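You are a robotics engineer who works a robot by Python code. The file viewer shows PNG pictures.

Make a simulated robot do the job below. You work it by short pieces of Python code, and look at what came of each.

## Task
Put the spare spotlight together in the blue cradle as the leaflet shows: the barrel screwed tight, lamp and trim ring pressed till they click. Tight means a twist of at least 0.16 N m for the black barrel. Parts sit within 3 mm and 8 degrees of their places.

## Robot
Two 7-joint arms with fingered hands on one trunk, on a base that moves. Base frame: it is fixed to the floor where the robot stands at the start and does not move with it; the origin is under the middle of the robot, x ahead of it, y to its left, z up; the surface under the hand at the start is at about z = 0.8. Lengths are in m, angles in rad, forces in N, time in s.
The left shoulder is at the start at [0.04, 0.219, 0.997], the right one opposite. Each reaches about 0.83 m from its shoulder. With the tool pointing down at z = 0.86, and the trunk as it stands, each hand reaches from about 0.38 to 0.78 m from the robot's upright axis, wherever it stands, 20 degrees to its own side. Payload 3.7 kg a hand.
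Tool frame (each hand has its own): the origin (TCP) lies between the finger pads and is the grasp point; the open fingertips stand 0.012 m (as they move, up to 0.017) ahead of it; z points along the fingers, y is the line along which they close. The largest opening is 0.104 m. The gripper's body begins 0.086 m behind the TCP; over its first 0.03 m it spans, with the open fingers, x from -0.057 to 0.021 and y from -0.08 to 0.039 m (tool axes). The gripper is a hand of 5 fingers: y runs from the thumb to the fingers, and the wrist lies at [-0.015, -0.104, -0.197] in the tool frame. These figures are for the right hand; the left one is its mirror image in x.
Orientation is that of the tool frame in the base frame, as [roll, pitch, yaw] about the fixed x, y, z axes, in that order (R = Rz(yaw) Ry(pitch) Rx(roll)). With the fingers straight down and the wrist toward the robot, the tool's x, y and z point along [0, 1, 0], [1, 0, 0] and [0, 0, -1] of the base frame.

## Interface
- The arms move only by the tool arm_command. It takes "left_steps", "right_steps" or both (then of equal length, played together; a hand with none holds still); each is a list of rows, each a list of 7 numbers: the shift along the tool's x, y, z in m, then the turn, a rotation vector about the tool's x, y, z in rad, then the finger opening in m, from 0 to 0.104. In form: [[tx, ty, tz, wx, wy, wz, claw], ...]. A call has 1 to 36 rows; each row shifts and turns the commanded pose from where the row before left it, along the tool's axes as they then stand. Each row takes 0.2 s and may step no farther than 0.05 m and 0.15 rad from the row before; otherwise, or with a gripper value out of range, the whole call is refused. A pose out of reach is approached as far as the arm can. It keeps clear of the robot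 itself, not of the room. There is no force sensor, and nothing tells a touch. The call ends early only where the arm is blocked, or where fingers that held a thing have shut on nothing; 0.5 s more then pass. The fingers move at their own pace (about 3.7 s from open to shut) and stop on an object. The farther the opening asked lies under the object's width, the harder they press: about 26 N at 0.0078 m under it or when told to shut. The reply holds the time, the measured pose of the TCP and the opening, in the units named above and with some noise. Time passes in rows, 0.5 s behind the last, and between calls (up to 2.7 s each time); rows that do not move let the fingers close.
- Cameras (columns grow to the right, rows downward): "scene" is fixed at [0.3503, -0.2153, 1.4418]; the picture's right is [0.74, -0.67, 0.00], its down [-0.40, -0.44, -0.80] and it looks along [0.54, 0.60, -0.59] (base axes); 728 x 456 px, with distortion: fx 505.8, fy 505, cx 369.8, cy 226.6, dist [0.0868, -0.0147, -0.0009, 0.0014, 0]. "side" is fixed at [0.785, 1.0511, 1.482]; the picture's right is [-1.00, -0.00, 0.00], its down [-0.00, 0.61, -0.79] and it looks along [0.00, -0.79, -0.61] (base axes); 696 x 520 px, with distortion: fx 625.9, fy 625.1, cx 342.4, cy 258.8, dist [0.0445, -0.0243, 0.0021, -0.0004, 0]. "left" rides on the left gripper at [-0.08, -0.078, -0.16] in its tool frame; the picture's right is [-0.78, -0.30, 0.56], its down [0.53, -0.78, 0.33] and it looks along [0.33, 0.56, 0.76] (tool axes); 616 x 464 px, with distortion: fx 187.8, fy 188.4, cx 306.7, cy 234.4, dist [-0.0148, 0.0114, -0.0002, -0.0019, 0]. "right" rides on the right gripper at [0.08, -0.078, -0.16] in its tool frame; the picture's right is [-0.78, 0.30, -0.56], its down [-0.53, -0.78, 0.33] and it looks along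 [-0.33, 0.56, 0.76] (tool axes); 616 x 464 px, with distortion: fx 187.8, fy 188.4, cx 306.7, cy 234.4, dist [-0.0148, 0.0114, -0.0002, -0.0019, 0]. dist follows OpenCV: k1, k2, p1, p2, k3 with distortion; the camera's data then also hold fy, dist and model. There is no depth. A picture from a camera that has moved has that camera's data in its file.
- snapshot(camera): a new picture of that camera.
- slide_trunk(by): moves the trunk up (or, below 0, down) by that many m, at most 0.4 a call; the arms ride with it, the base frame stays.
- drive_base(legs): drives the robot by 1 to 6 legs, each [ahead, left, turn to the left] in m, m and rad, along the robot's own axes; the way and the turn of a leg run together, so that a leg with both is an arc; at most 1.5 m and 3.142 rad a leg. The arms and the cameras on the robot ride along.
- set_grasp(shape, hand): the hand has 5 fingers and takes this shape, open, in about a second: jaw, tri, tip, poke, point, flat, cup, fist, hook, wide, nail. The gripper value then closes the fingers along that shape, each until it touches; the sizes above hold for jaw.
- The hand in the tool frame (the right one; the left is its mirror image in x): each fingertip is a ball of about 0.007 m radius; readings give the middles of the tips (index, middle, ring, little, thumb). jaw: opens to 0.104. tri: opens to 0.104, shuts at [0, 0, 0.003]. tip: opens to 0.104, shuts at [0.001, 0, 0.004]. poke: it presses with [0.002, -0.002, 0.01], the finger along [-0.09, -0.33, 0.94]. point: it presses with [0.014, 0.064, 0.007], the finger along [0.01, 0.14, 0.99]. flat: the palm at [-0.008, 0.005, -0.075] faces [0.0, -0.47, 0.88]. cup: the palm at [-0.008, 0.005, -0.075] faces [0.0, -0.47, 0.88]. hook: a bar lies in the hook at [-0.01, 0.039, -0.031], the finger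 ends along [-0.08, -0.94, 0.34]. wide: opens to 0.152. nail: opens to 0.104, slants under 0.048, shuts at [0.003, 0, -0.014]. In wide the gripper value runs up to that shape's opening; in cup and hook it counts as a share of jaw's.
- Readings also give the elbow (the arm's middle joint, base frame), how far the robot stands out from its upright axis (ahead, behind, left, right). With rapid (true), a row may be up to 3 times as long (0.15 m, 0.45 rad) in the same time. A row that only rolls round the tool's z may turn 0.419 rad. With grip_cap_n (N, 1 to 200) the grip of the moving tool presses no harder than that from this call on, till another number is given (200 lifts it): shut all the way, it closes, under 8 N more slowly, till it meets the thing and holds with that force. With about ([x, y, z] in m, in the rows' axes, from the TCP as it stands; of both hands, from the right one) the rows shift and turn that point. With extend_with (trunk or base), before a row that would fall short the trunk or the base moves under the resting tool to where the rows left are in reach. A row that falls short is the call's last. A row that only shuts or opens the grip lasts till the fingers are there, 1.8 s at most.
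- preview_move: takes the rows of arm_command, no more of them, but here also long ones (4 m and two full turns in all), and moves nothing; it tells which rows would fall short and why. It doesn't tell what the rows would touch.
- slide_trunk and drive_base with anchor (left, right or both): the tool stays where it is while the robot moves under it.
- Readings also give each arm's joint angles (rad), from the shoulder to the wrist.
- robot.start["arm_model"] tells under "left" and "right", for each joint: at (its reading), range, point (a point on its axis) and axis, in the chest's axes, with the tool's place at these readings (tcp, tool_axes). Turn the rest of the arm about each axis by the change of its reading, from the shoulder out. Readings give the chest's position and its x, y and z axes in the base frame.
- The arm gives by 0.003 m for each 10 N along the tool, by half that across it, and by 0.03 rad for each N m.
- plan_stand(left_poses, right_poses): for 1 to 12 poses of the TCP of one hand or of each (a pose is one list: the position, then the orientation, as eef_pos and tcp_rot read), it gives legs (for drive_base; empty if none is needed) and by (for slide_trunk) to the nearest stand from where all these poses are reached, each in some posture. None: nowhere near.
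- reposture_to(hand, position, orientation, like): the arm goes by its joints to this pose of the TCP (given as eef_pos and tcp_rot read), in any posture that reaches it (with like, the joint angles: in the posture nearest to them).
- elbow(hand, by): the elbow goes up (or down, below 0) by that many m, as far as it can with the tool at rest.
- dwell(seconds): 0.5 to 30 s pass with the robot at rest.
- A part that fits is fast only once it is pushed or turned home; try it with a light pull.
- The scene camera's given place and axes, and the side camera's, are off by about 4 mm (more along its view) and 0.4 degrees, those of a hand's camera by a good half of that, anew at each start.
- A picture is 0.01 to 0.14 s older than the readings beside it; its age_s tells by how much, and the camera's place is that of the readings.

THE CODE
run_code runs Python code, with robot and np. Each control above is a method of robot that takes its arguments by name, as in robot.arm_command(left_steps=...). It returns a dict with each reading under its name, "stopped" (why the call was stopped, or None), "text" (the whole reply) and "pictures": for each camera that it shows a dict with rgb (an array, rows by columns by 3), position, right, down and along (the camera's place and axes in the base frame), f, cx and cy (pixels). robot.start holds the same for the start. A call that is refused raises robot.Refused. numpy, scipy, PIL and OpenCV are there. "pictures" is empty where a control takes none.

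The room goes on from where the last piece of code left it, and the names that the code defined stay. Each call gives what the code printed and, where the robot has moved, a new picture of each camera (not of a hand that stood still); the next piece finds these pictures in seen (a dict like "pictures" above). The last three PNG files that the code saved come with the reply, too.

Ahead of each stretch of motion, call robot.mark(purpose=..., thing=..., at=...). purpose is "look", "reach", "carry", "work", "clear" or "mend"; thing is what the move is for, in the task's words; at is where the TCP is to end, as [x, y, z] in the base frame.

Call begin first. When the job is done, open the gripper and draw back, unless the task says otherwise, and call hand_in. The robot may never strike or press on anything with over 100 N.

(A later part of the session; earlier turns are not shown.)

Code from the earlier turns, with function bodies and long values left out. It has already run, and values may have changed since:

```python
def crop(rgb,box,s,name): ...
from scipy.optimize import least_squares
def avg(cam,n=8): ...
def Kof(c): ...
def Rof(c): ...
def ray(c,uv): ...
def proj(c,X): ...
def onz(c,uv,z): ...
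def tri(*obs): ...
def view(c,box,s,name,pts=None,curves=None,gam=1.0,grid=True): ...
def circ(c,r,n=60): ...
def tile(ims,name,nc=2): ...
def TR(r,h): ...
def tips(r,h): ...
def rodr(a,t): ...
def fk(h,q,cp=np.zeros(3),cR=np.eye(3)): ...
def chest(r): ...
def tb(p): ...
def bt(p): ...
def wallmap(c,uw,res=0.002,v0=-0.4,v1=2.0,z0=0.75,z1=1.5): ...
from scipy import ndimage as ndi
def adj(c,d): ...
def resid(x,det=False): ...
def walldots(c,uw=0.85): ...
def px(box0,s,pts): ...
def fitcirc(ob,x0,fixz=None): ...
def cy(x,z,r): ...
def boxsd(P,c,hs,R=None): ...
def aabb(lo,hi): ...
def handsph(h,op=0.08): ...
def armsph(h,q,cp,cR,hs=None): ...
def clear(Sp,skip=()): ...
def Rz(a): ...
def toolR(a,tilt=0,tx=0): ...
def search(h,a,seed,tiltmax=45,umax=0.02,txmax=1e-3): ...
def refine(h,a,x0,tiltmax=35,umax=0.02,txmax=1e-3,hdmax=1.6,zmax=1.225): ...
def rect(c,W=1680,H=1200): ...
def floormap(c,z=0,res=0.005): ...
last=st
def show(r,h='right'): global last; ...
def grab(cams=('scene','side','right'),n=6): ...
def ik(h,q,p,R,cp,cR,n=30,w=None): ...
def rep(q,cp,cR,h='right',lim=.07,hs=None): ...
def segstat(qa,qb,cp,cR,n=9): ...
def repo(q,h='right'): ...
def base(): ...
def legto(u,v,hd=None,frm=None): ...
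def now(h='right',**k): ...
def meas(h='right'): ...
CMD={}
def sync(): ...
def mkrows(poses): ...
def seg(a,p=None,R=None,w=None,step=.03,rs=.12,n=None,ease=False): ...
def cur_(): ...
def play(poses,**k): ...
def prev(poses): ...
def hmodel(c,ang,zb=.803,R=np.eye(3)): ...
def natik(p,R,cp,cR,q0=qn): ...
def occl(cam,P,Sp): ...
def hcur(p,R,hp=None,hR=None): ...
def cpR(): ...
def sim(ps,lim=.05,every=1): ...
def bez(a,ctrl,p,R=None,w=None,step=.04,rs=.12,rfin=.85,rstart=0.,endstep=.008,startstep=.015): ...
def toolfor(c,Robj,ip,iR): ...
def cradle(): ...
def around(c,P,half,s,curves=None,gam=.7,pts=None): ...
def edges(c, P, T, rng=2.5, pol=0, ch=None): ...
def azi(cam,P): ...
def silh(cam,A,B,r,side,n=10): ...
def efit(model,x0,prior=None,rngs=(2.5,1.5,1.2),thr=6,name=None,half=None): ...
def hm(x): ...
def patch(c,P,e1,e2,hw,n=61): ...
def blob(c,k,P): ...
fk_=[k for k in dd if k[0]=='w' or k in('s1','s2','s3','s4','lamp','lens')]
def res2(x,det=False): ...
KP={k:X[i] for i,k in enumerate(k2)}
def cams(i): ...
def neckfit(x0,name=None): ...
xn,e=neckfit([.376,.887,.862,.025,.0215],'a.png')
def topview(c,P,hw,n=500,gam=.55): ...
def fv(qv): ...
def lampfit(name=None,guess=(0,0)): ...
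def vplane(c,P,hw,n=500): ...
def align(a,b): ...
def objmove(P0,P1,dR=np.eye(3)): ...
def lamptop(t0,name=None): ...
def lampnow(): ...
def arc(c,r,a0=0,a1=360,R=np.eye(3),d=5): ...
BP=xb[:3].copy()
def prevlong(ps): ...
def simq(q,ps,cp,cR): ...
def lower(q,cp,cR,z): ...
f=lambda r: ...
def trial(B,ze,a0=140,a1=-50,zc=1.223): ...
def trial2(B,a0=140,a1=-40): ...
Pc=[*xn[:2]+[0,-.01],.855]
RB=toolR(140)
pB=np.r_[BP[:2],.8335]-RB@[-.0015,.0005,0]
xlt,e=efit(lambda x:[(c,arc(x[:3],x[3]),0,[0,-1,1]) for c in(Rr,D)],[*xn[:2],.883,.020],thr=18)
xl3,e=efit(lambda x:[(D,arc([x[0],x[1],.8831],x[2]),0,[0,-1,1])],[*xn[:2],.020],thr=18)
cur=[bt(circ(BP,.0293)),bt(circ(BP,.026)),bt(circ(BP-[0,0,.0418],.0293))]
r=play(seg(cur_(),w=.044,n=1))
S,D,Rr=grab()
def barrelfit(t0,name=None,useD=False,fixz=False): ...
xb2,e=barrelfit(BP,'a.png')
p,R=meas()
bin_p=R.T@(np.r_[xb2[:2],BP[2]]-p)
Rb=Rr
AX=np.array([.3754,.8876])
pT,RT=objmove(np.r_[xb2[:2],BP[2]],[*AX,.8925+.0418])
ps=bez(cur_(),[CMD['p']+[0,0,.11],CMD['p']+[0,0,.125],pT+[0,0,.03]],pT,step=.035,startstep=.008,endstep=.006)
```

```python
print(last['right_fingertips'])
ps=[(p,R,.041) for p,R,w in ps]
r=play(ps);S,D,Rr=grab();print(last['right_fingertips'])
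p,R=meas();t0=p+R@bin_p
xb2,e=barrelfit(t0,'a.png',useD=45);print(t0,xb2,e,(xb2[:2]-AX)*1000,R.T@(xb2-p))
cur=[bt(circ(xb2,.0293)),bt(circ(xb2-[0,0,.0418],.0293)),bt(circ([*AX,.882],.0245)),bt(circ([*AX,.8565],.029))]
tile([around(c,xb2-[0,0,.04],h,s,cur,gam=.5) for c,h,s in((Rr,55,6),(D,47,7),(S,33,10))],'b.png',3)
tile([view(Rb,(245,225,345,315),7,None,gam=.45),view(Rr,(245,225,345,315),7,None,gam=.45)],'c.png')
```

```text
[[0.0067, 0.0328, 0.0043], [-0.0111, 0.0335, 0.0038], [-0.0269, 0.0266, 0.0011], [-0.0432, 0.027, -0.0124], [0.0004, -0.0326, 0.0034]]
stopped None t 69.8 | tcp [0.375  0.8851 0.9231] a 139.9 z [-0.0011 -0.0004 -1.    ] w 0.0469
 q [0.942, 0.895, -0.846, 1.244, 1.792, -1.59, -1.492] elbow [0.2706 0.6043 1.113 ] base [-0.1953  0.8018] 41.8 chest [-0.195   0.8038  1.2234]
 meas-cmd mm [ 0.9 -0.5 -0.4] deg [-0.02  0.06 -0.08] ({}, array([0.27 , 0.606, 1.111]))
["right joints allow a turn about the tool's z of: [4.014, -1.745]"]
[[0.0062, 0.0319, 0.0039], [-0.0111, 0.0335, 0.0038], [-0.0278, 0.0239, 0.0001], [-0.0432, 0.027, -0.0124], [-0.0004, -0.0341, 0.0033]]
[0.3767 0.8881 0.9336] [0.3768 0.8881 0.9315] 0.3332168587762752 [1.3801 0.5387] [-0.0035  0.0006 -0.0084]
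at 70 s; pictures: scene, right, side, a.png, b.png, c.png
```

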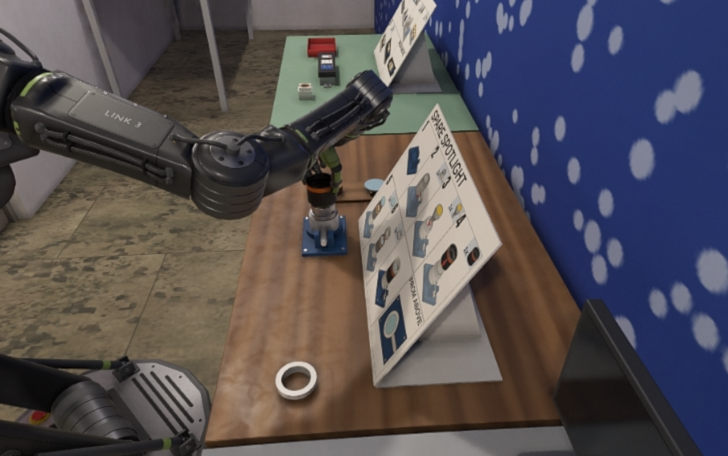

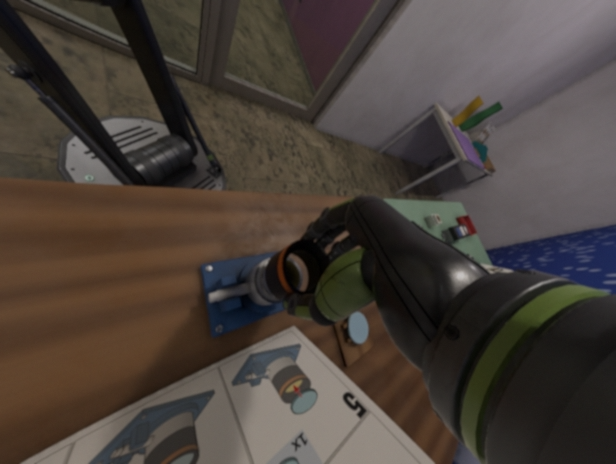

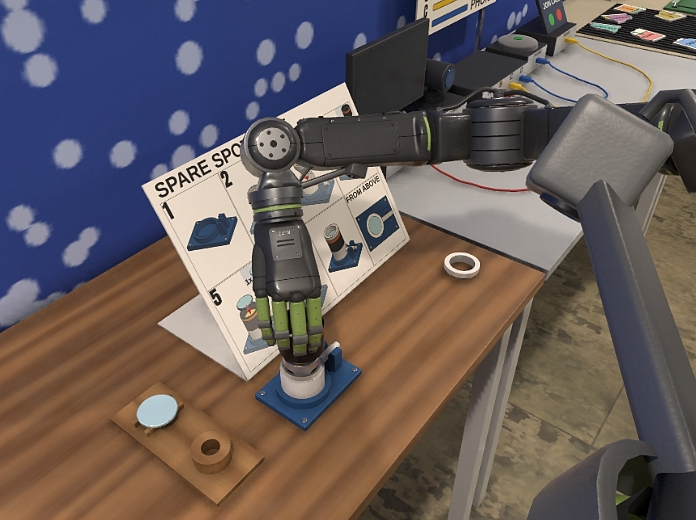

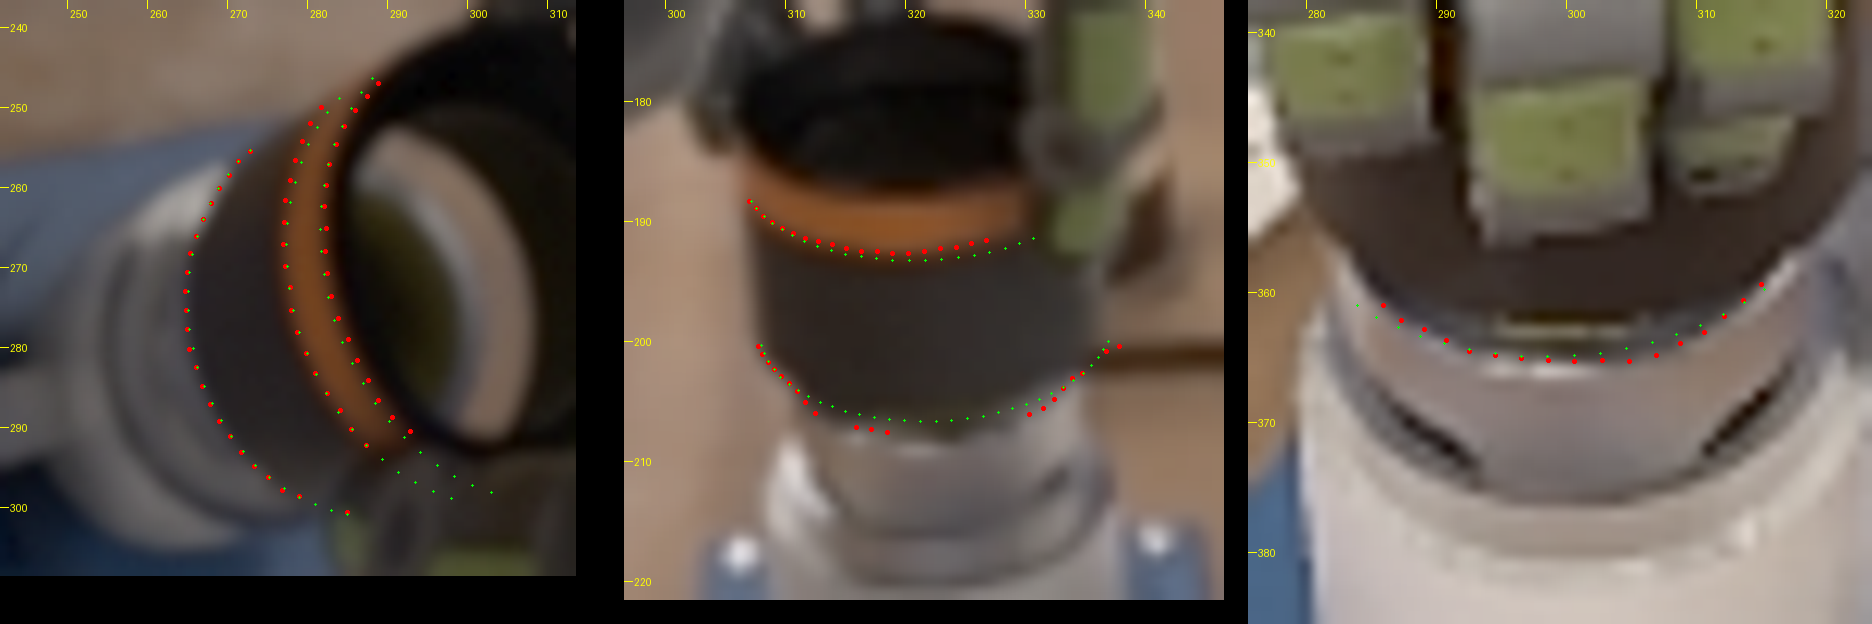

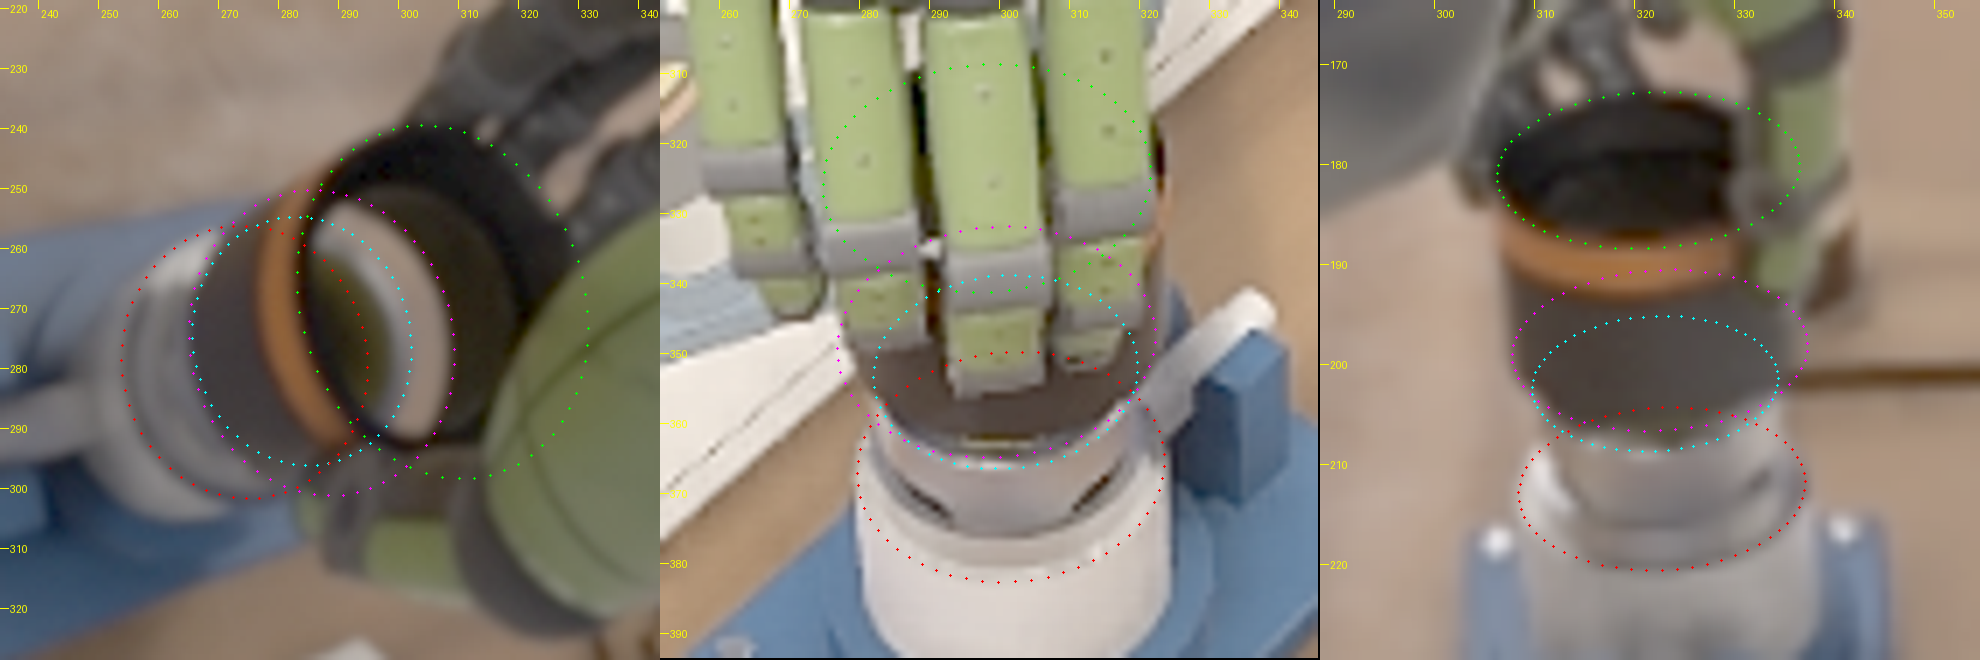

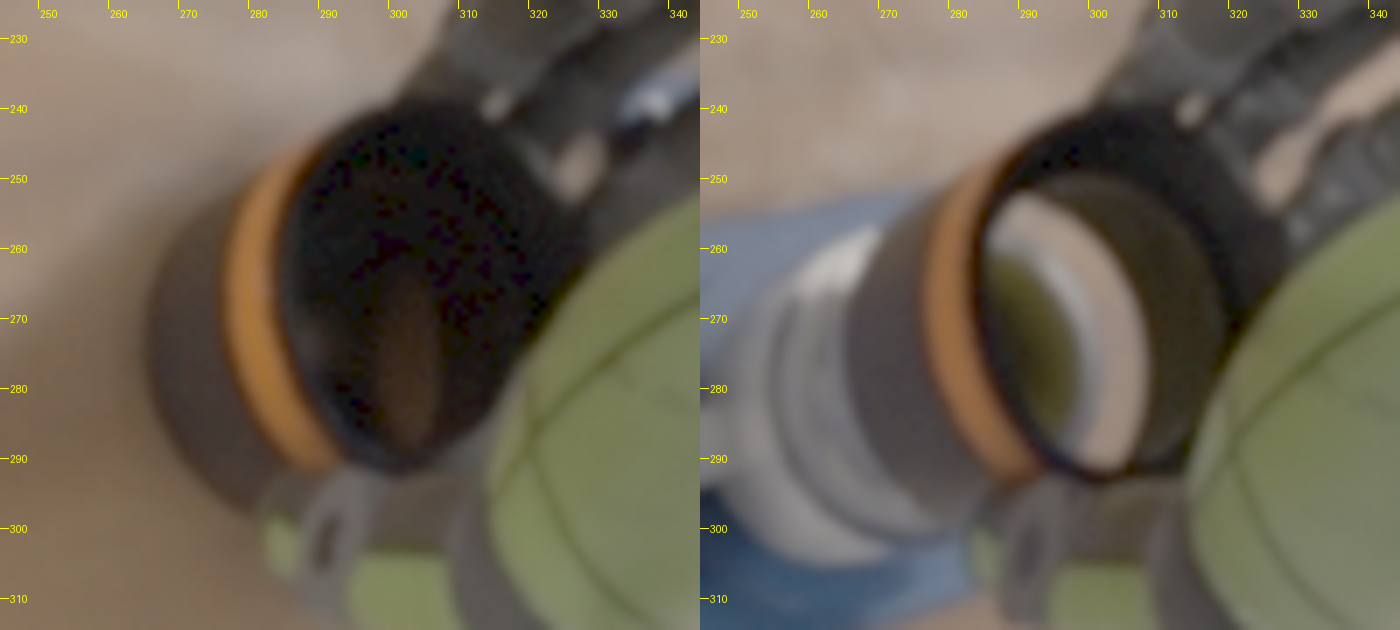

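```python
print(np.array([robot.snapshot(camera='right')['pictures']['right']['position'] for i in range(4)]))
def refcam(c,extra=(),verbose=True):
    ob=[(KP[k],blob(c,k,KP[k]),k) for k in fk_ if k not in('lamp',)]
    ob=[(X,p,k) for X,p,k in ob if p is not None and np.linalg.norm(p-proj(c,X))<5]+list(extra)
    f=lambda d:np.r_[np.ravel([proj(adj(c,d),X)-p for X,p,k in ob])/.25,d/[.001,.001,.001,.004,.004,.004]]
    s=least_squares(f,np.zeros(6),x_scale=.001,loss='soft_l1')
    if verbose: print([(k,(p-proj(c,X)).round(1).tolist()) for X,p,k in ob],s.x*1000,np.abs(s.fun[:-6]).max()*.25 if ob else '')
    return adj(c,s.x)
R2=refcam(Rr)
view(Rr,(190,240,380,360),7,'a.png',pts=proj(Rr,[KP[k] for k in('s1','s2','s3','s4','lens','lBL')]),gam=.6)
view(S,(298,168,348,230),16,'b.png',gam=.6)
```

```text
[[0.773  0.382  1.0831]
 [0.773  0.382  1.0831]
 [0.773  0.382  1.0831]
 [0.773  0.382  1.0831]]
[('s3', [0.8, 1.2]), ('lens', [-0.1, 0.8])] [-0.2702 -1.186  -1.2082  2.1725 -0.1633 -0.1652] 0.12164058117809873
at 70 s; pictures: a.png, b.png
```

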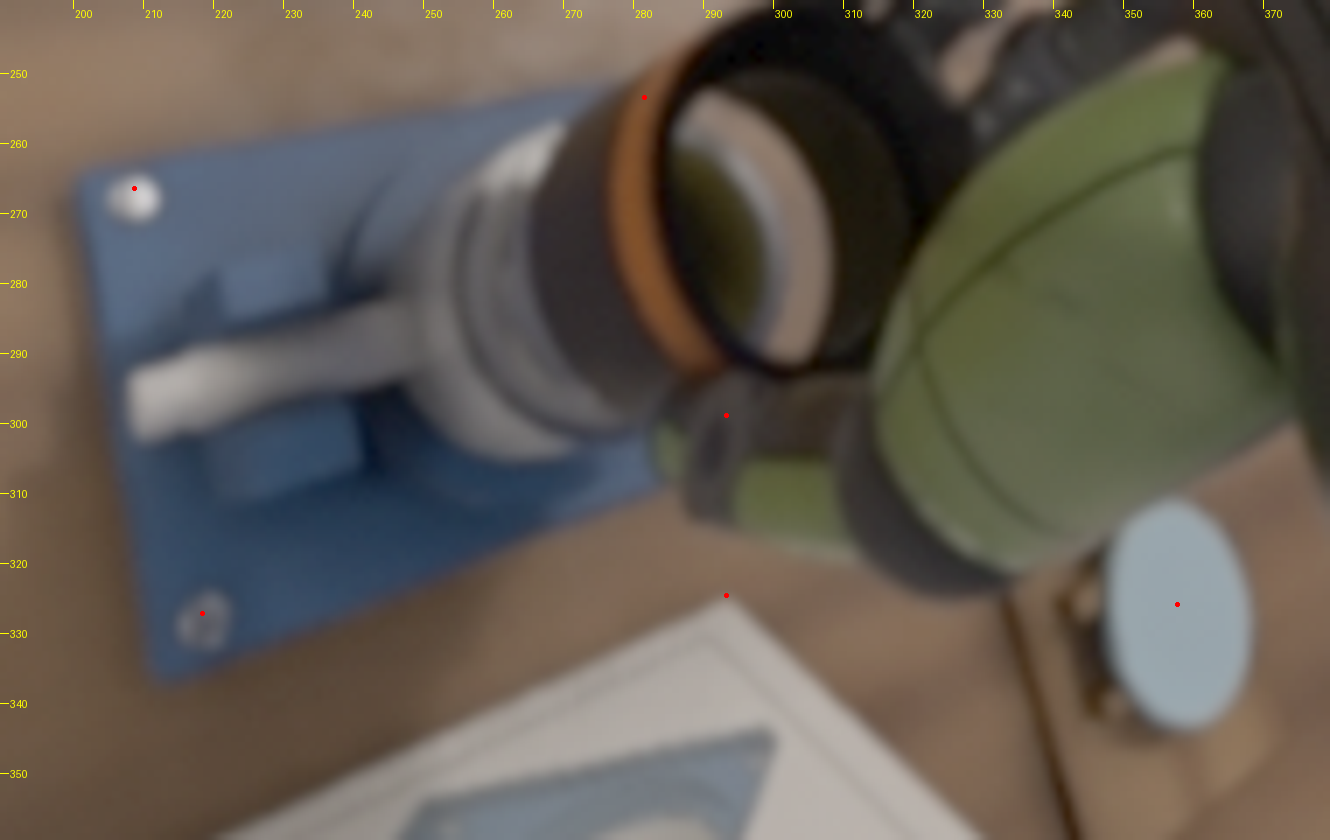

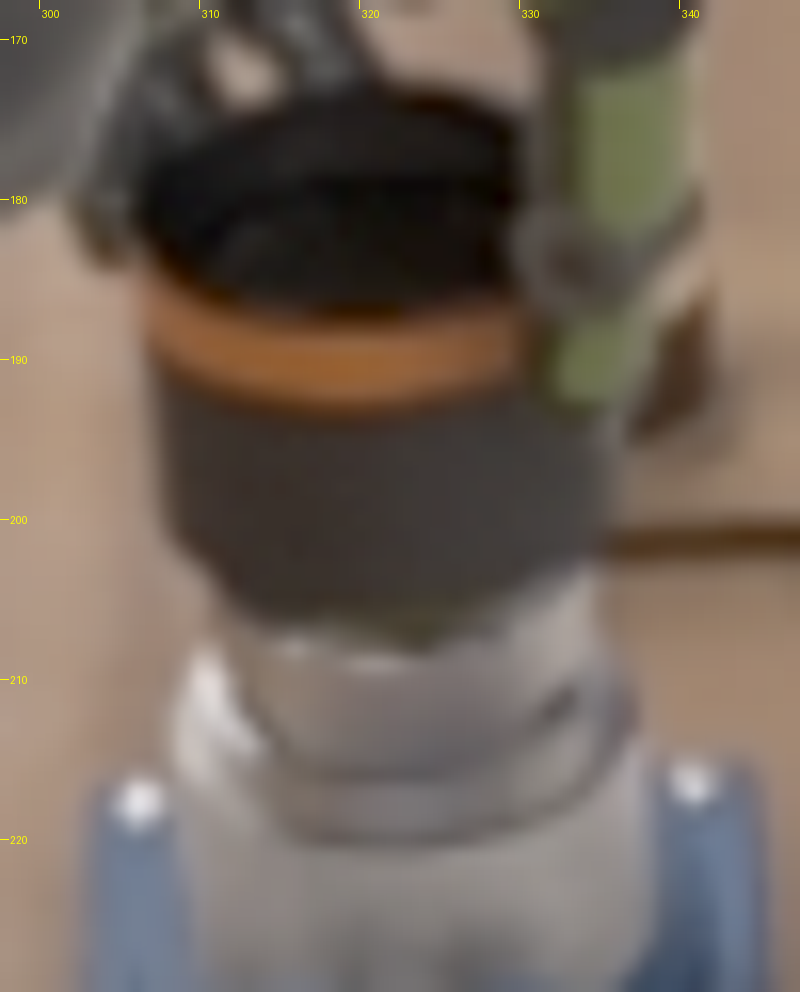

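```python
def barrelfit2(t0,Rc,name=None,dl=(25,65)):
    aR=azi(Rc,t0);aD=azi(D,t0)
    def m(x):
        t=x[:3];b=t-[0,0,.0418]
        return [(Rc,arc(b,.0293,aR-65,aR+50)),(Rc,arc(t-[0,0,.0105],.0299,aR-50,aR+40),0,[-1,0,1]),(S,silh(S,b+[0,0,.002],b+[0,0,.026],.0293,-1,20)),(S,silh(S,b+[0,0,.001],b+[0,0,.007],.0293,1,8)),(S,arc(t-[0,0,.0105],.0299,-160,-50),0,[-1,0,1]),(D,arc(b,.0293,aD+dl[0],aD+dl[1],d=3)),(D,arc(b,.0293,aD-dl[1],aD-dl[0],d=3))]
    return efit(m,t0,name=name,thr=5,rngs=(1.3,1.,1.))
xb2,e=barrelfit2(t0+[-.0015,0,0],R2,'a.png');print(t0,xb2,e,(xb2[:2]-AX)*1000)
```

```text
[0.3767 0.8881 0.9336] [0.3757 0.8864 0.9343] 0.15761631089792028 [ 0.2939 -1.198 ]
at 70 s; pictures: a.png
```

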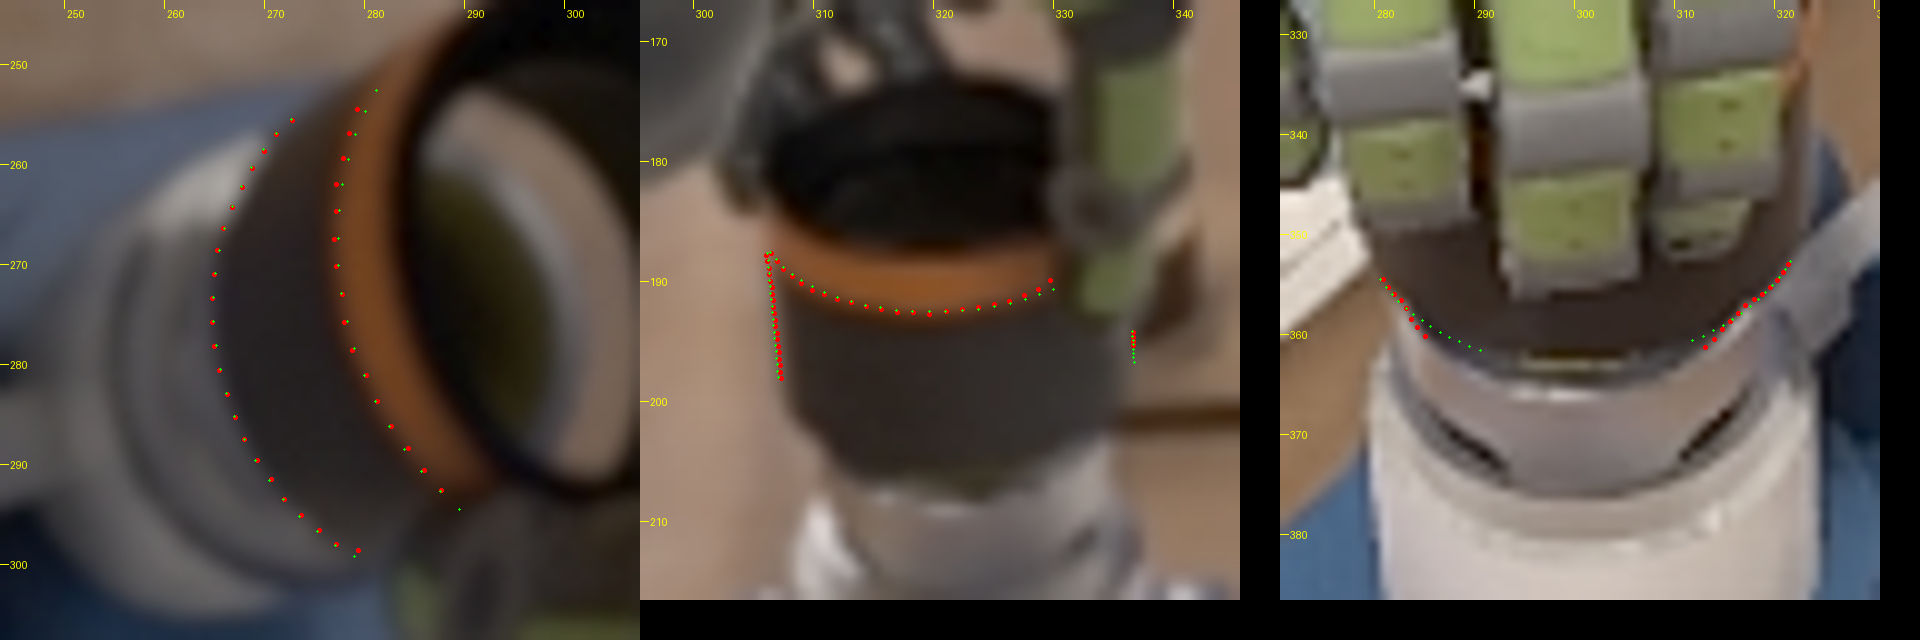

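```python
d=np.array([-.0002,.001,0]);p0=CMD['p'].copy();bt0=xb2.copy()
ps=seg(cur_(),p0+d+[0,0,-.004],n=1);ps+=seg(ps[-1],p0+d+[0,0,-.0245],n=4)
r=play(ps);S,D,Rr=grab();R2=refcam(Rr)
p,R=meas();t0=p+R@bin_p
xb2,e=barrelfit2(np.r_[AX,t0[2]+.0005],R2,'a.png',dl=(0,65));print(t0,xb2,e,(xb2[:2]-AX)*1000)
```

```text
stopped None t 71.3 | tcp [0.3737 0.8859 0.899 ] a 139.9 z [-0.0011 -0.0004 -1.    ] w 0.0469
 q [0.908, 0.876, -0.852, 1.211, 1.775, -1.559, -1.532] elbow [0.2682 0.6099 1.1024] base [-0.1953  0.8018] 41.8 chest [-0.1951  0.8039  1.2234]
 meas-cmd mm [-0.3 -0.8  0. ] deg [-0.02  0.06 -0.08] ({}, array([0.267, 0.608, 1.102]))
["right joints allow a turn about the tool's z of: [4.014, -1.745]"]
[('s3', [2.1, 0.8])] [-0.9771 -0.5052 -0.2976  1.5453 -4.5138  1.2601] 0.05301403043750952
[0.3754 0.8889 0.9095] [0.3749 0.887  0.9101] 0.10566427502748732 [-0.4851 -0.6389]
at 71 s; pictures: scene, right, side, a.png
```

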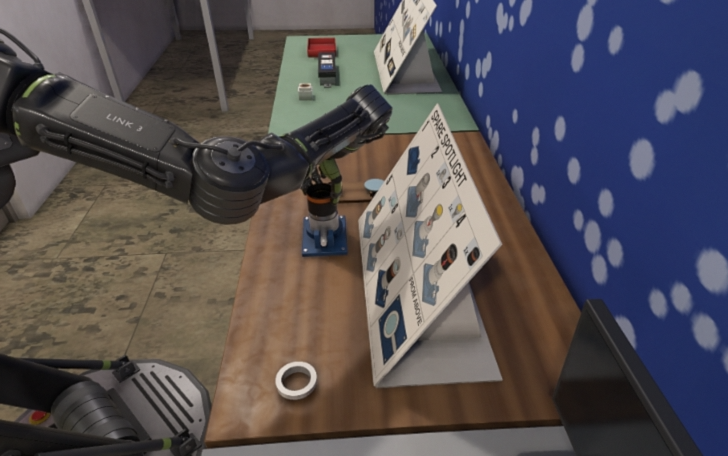

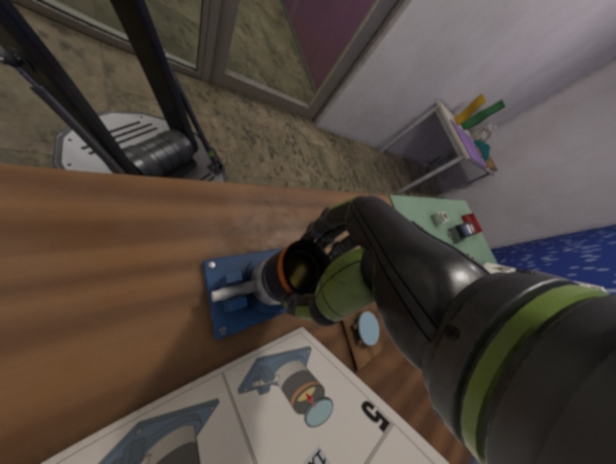

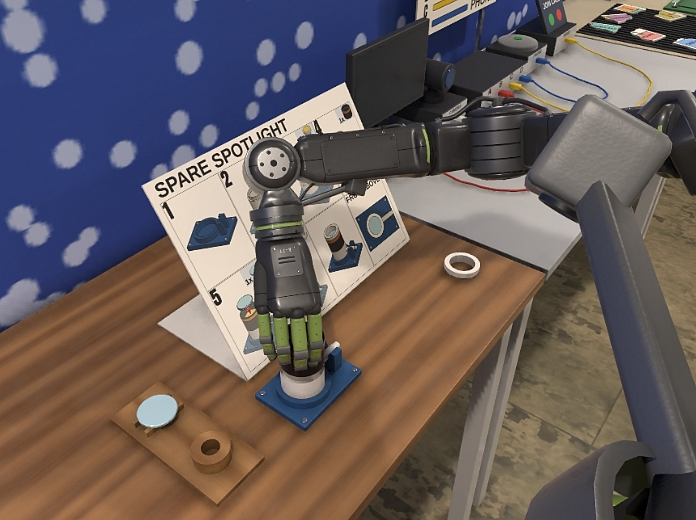

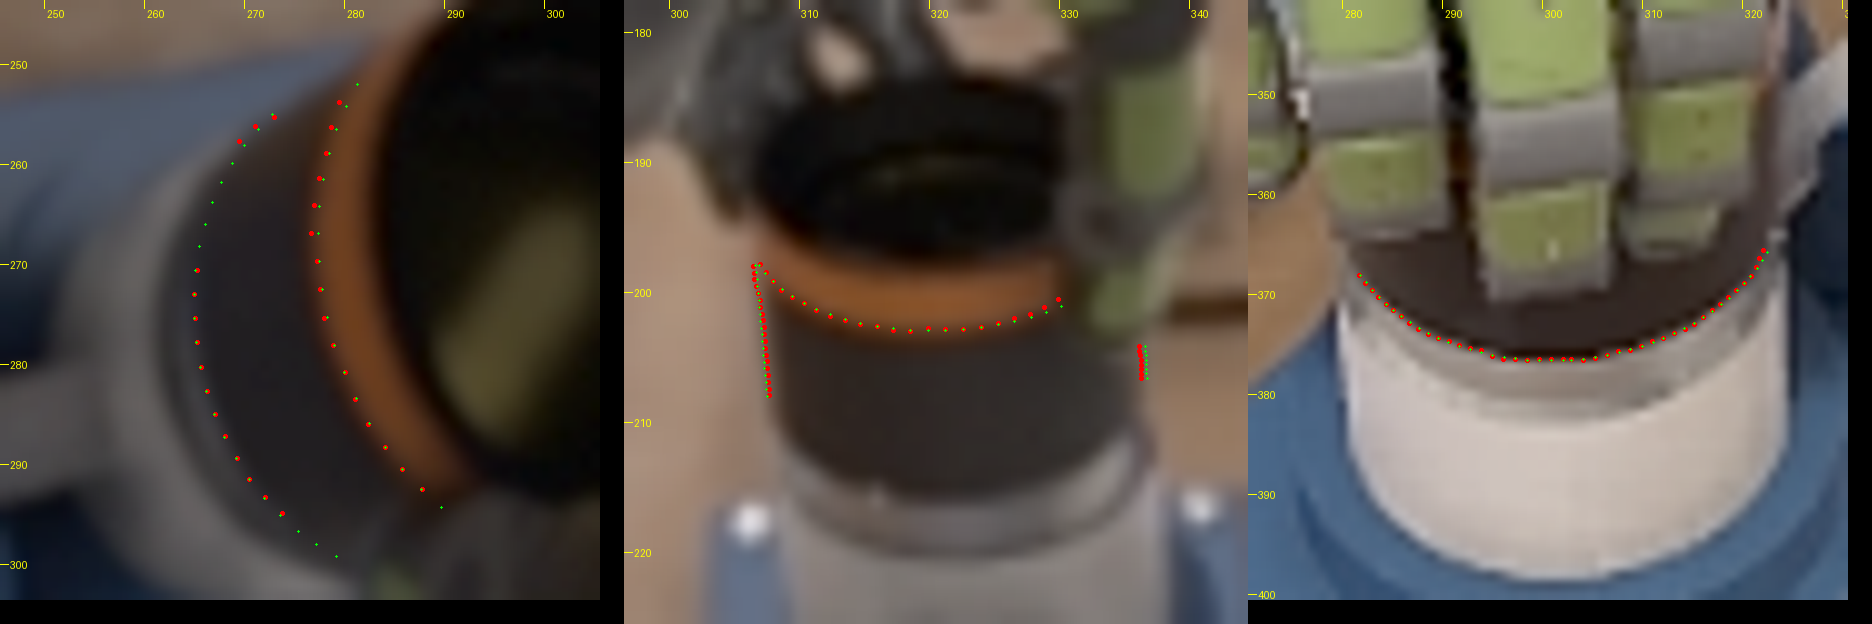

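```python
d=np.array([.0005,.0005,0]);p0=CMD['p'].copy()
ps=seg(cur_(),p0+d+[0,0,-.002],n=1);ps+=seg(ps[-1],p0+d+[0,0,-.0075],n=3)
r=play(ps);S,D,Rr=grab()
def barrelSD(z0,name='a.png',dl=(0,65),band=(-160,-50)):
    t0=np.r_[AX,z0];aD=azi(D,t0)
    def m(x):
        t=x[:3];b=t-[0,0,.0418]
        return [(S,arc(b,.0293,-165,-15)),(S,silh(S,b+[0,0,.002],b+[0,0,.012],.0293,-1,8)),(S,silh(S,b+[0,0,.002],b+[0,0,.012],.0293,1,8)),(D,arc(b,.0293,aD-dl[1],aD+dl[1],d=3))]
    x,e=efit(m,t0,name=name,thr=5,rngs=(2,1.,1.));print('barrel top',x,e,(x[:2]-AX)*1000);return x
p,R=meas();t0=p+R@bin_p;print(t0);xb2=barrelSD(t0[2]+.0005)
```

```text
stopped None t 72.2 | tcp [0.3738 0.8856 0.8923] a 139.9 z [-0.0026  0.0009 -1.    ] w 0.0469
 q [0.902, 0.867, -0.853, 1.194, 1.772, -1.552, -1.548] elbow [0.2642 0.6101 1.1023] base [-0.1953  0.8018] 41.8 chest [-0.1951  0.8038  1.2234]
 meas-cmd mm [-0.6 -1.5  0.8] deg [ 0.05  0.15 -0.08] ({'leaf': ('thumb', 0.067)}, array([0.266, 0.61 , 1.099]))
["right joints allow a turn about the tool's z of: [4.014, -1.745]"]
[0.3756 0.8886 0.9028]
barrel top [0.3762 0.8875 0.9044] 0.11138743640003712 [ 0.7945 -0.097 ]
at 72 s; pictures: scene, right, side, a.png
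```

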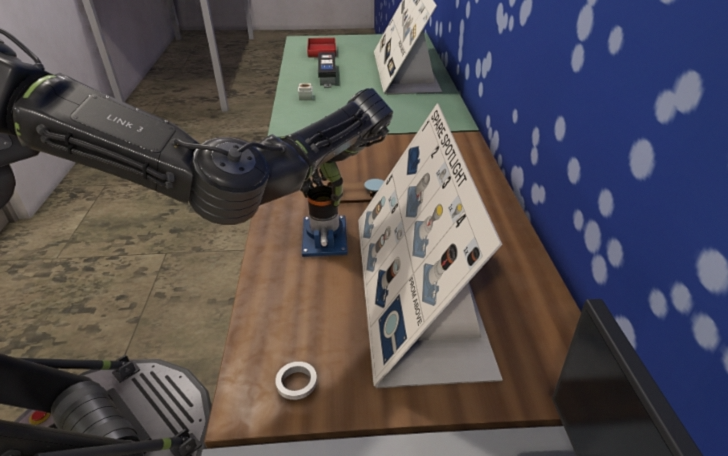

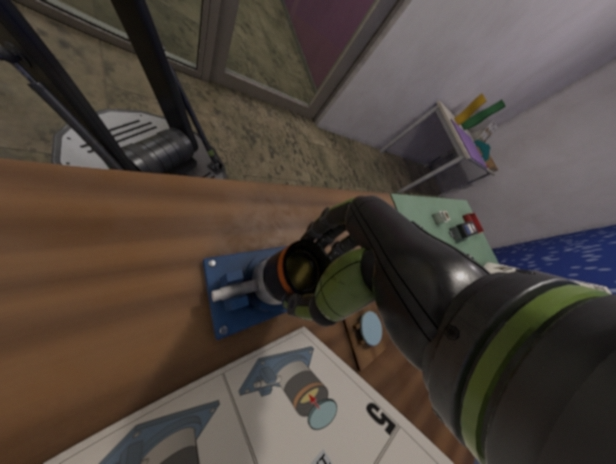

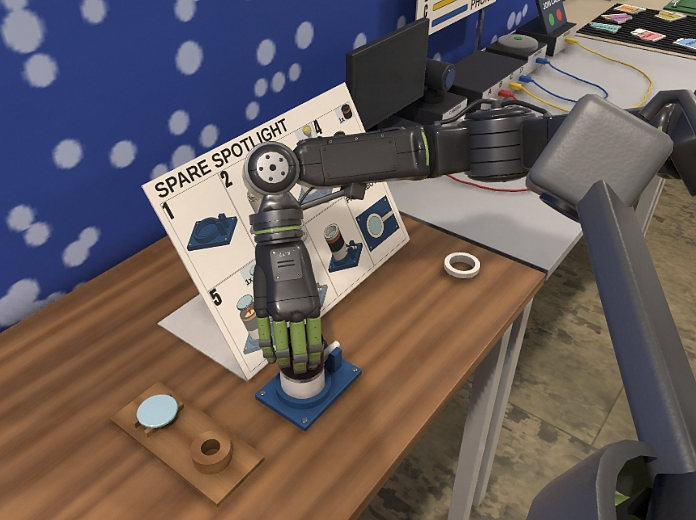

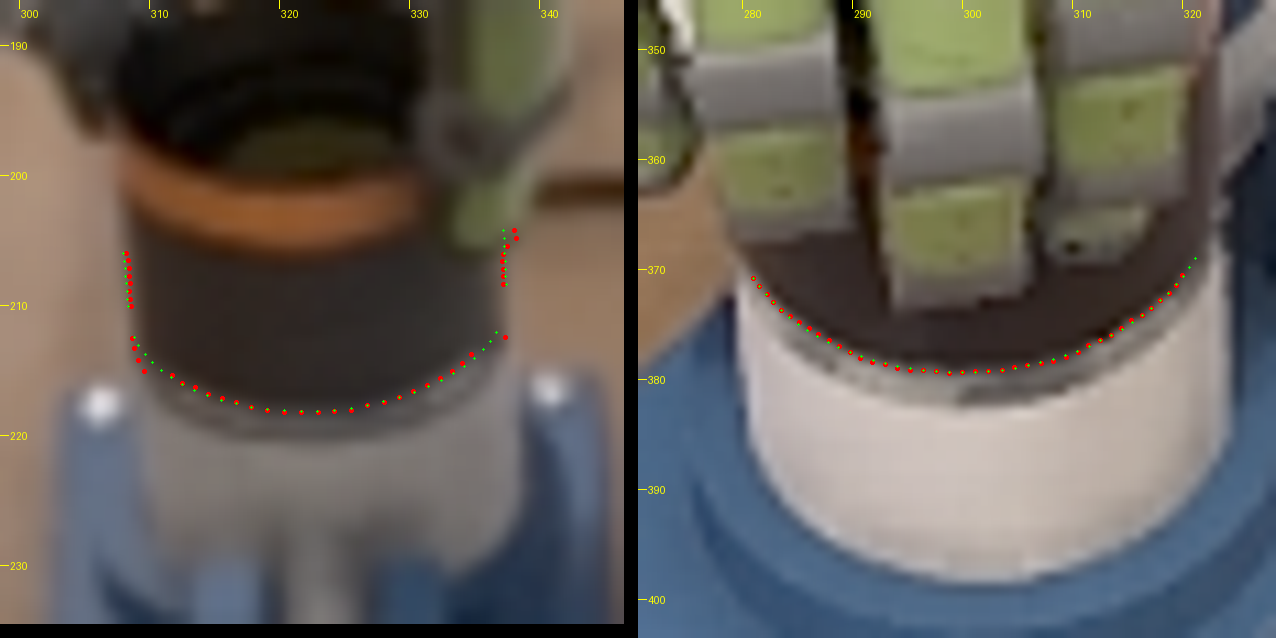

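```python
robot.mark(purpose='work',thing='black barrel',at=bt([*AX,.888]).tolist())
CT=np.array([-.0033,.0004,0])
def turn(a,deg,dz=0,w=None,rs=.145,shift=(0,0)):
    p0,R0,w0=a;n=int(np.ceil(abs(np.radians(deg))/rs));c=p0+R0@CT;out=[]
    for t in np.arange(1,n+1)/n:
        R=Rz(np.radians(deg)*t)@R0;out.append((c+np.r_[shift,dz]*t-R@CT,R,w0 if w is None else w))
    return out
ps=seg(cur_(),CMD['p']+[0,0,-.0012],n=1);ps+=turn(ps[-1],-90,-.0008);ps2=turn(ps[-1],-85,-.0007);prev(ps+ps2)
r=play(ps+ps2);S,D,Rr=grab();print(last['right_fingertips'])
p,R=meas();t0=p+R@bin_p;print(t0);xb2=barrelSD(t0[2]+.001)
Pc=[*AX+[0,-.01],.865]
def look(name='b.png'): tile([around(S,Pc,33,10,gam=.6),around(D,Pc,47,7,gam=.6),around(Rr,Pc,55,6,gam=.6)],name,3)
look()
```

```text
every row is in reach
stopped None t 77.3 | tcp [0.379  0.8922 0.8923] a -35.1 z [ 0.006 -0.003 -1.   ] w 0.0472
 q [0.817, 0.707, -0.953, 1.719, 0.429, -2.012, 1.958] elbow [0.2513 0.6485 1.0583] base [-0.1953  0.8017] 41.8 chest [-0.1951  0.8033  1.2248]
 meas-cmd mm [ 1.2 -0.7  3.5] deg [-0.17 -0.34 -0.07] ({'leaf': ('fing', 0.057)}, array([0.251, 0.648, 1.061]))
["right joints allow a turn about the tool's z of: [1.047, -4.712]"]
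[[0.0056, 0.0323, 0.0043], [-0.0097, 0.0319, 0.004], [-0.0272, 0.0249, 0.0002], [-0.0432, 0.027, -0.0124], [-0.0004, -0.0341, 0.0033]]
[0.3775 0.8891 0.9028]
barrel top [0.3768 0.8859 0.9002] 0.17398252245408966 [ 1.4075 -1.7209]
at 77 s; pictures: scene, right, side, a.png, b.png
```

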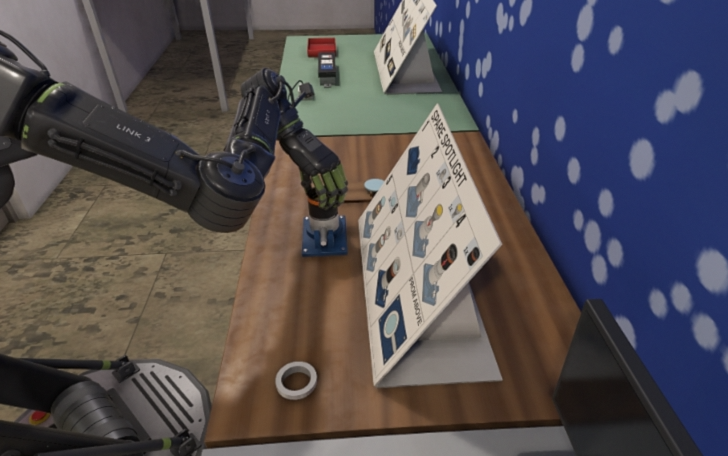

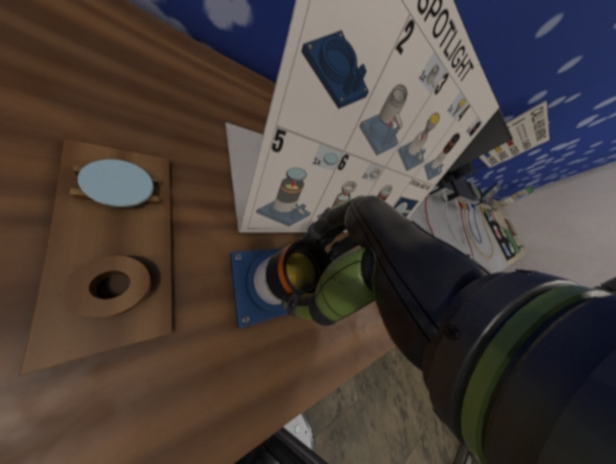

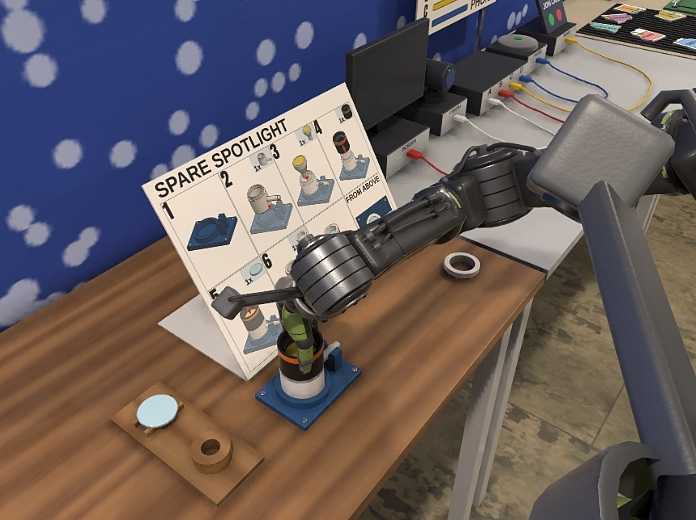

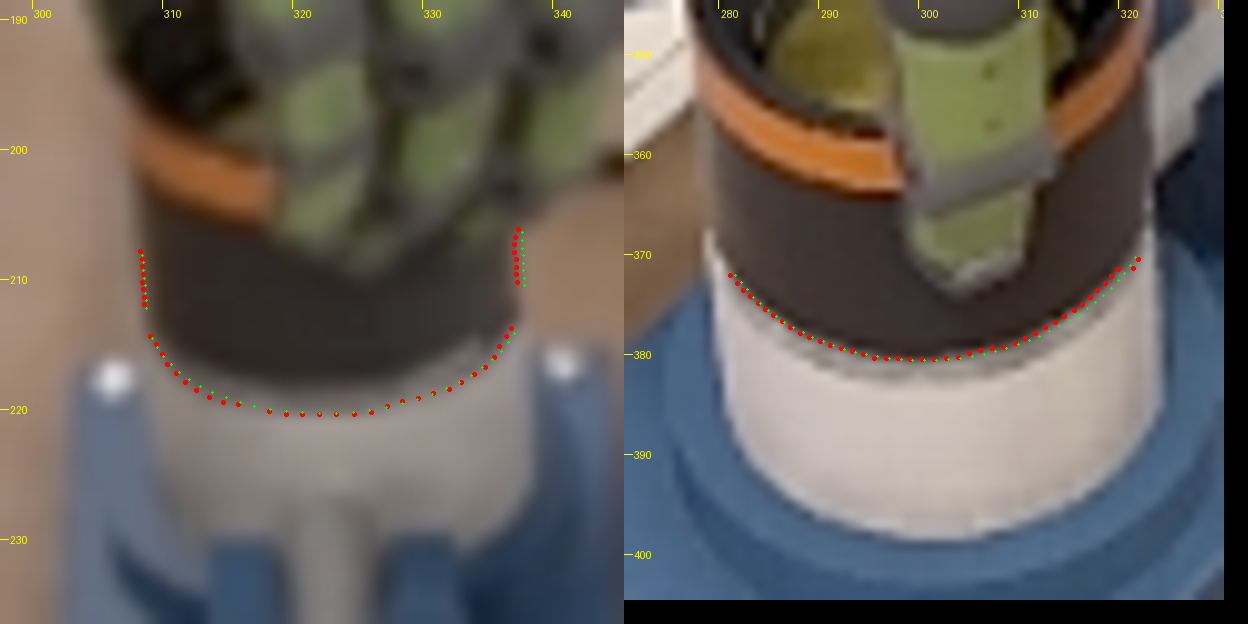

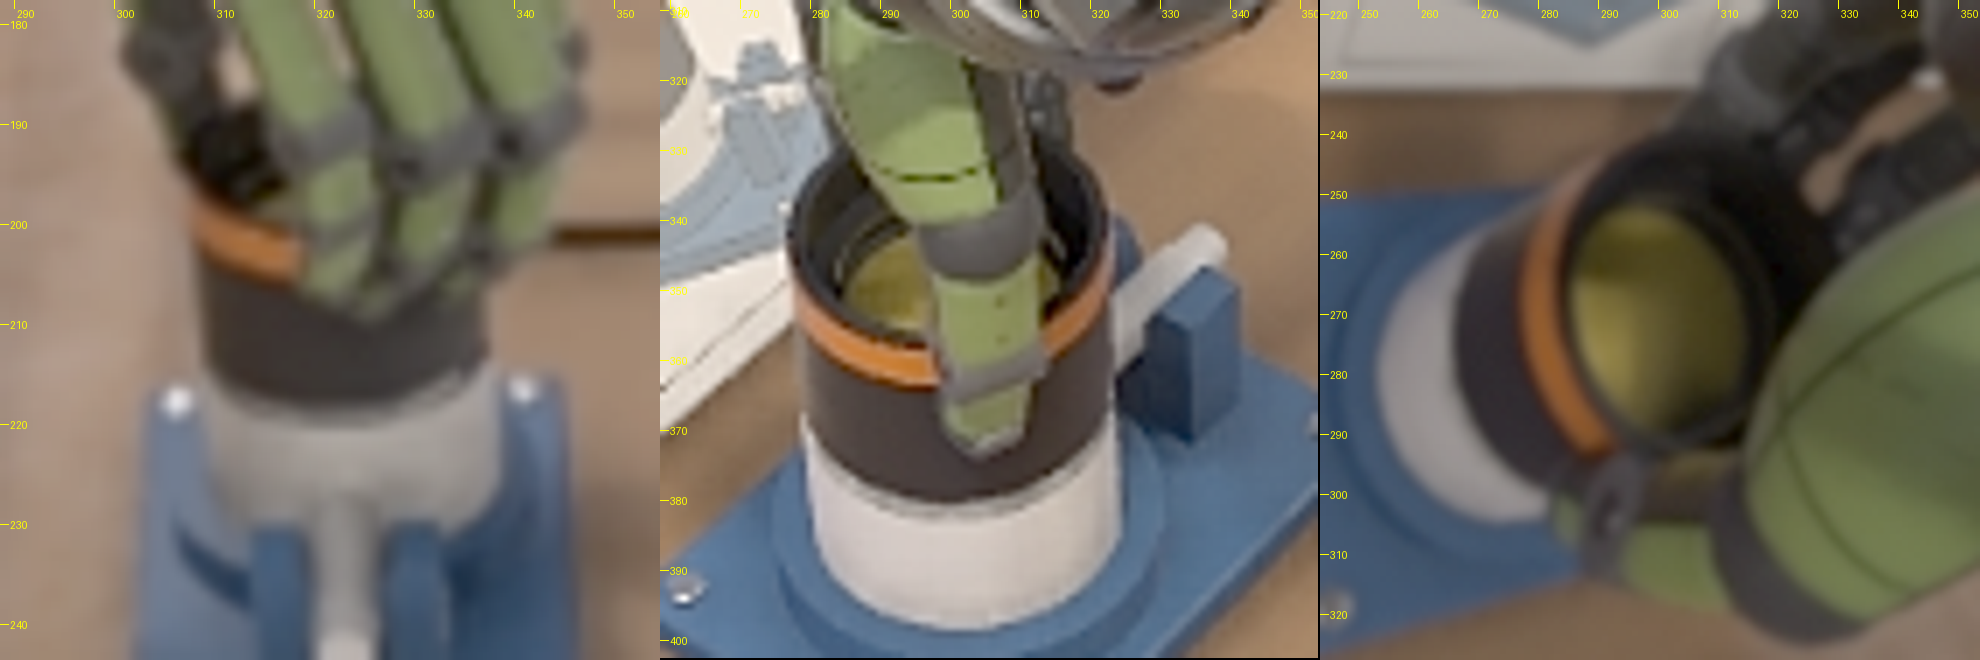

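```python
def gap(Dc):
    aD=azi(Dc,AX);zs=np.arange(.848,.870,.0002);g=Dc['rgb'].astype(float).mean(2)
    pr=[]
    for z in zs:
        q=proj(Dc,bt(arc([*AX,z],.0293,aD-35,aD+35,d=2)[0]));pr.append(ndi.map_coordinates(g,[q[:,1],q[:,0]],order=1).mean())
    pr=np.array(pr);n=(pr-pr[-15:].mean())/(pr[:15].mean()-pr[-15:].mean())
    return [round(float(zs[np.nonzero(n>l)[0][-1]]),4) for l in(.8,.5,.15)]
print([gap(cams(i)[1]) for i in(-3,-2,-1)])
def swingback(deg,w=.074,dz=0):
    n=int(np.ceil(np.radians(deg)/.3));a=np.radians(deg)/n
    rows=[[0,0,0,0,0,0,.064]]+[[0,0,0,0,0,-a,w]]*n
    r=robot.arm_command(right_steps=rows,about=CT.tolist())
    CMD['p'],CMD['R'],CMD['w']=turn(cur_(),deg,0,w)[-1];show(r);p,R=meas();print(' meas-cmd',(p-CMD['p'])*1000,'axis in tool',R.T@(np.r_[AX,p[2]]-p));return r
r=swingback(180);S,D,Rr=grab();look();print(gap(D))
```

```text
[[0.8564, 0.8606, 0.868], [0.8566, 0.8584, 0.8636], [0.8562, 0.8602, 0.8618]]
stopped None t 81.4 | tcp [0.3749 0.8863 0.8885] a 145.1 z [-0.0012 -0.0028 -1.    ] w 0.0744
 q [1.052, 0.885, -1.126, 1.14, 1.913, -1.508, -1.662] elbow [0.2778 0.6202 1.1227] base [-0.1953  0.8018] 41.8 chest [-0.1928  0.8044  1.2241]
 meas-cmd [ 0.2754 -0.6654 -0.2556] axis in tool [-0.0013  0.0003 -0.    ]
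[0.8548, 0.856, 0.8568]
at 81 s; pictures: scene, right, side, b.png
```

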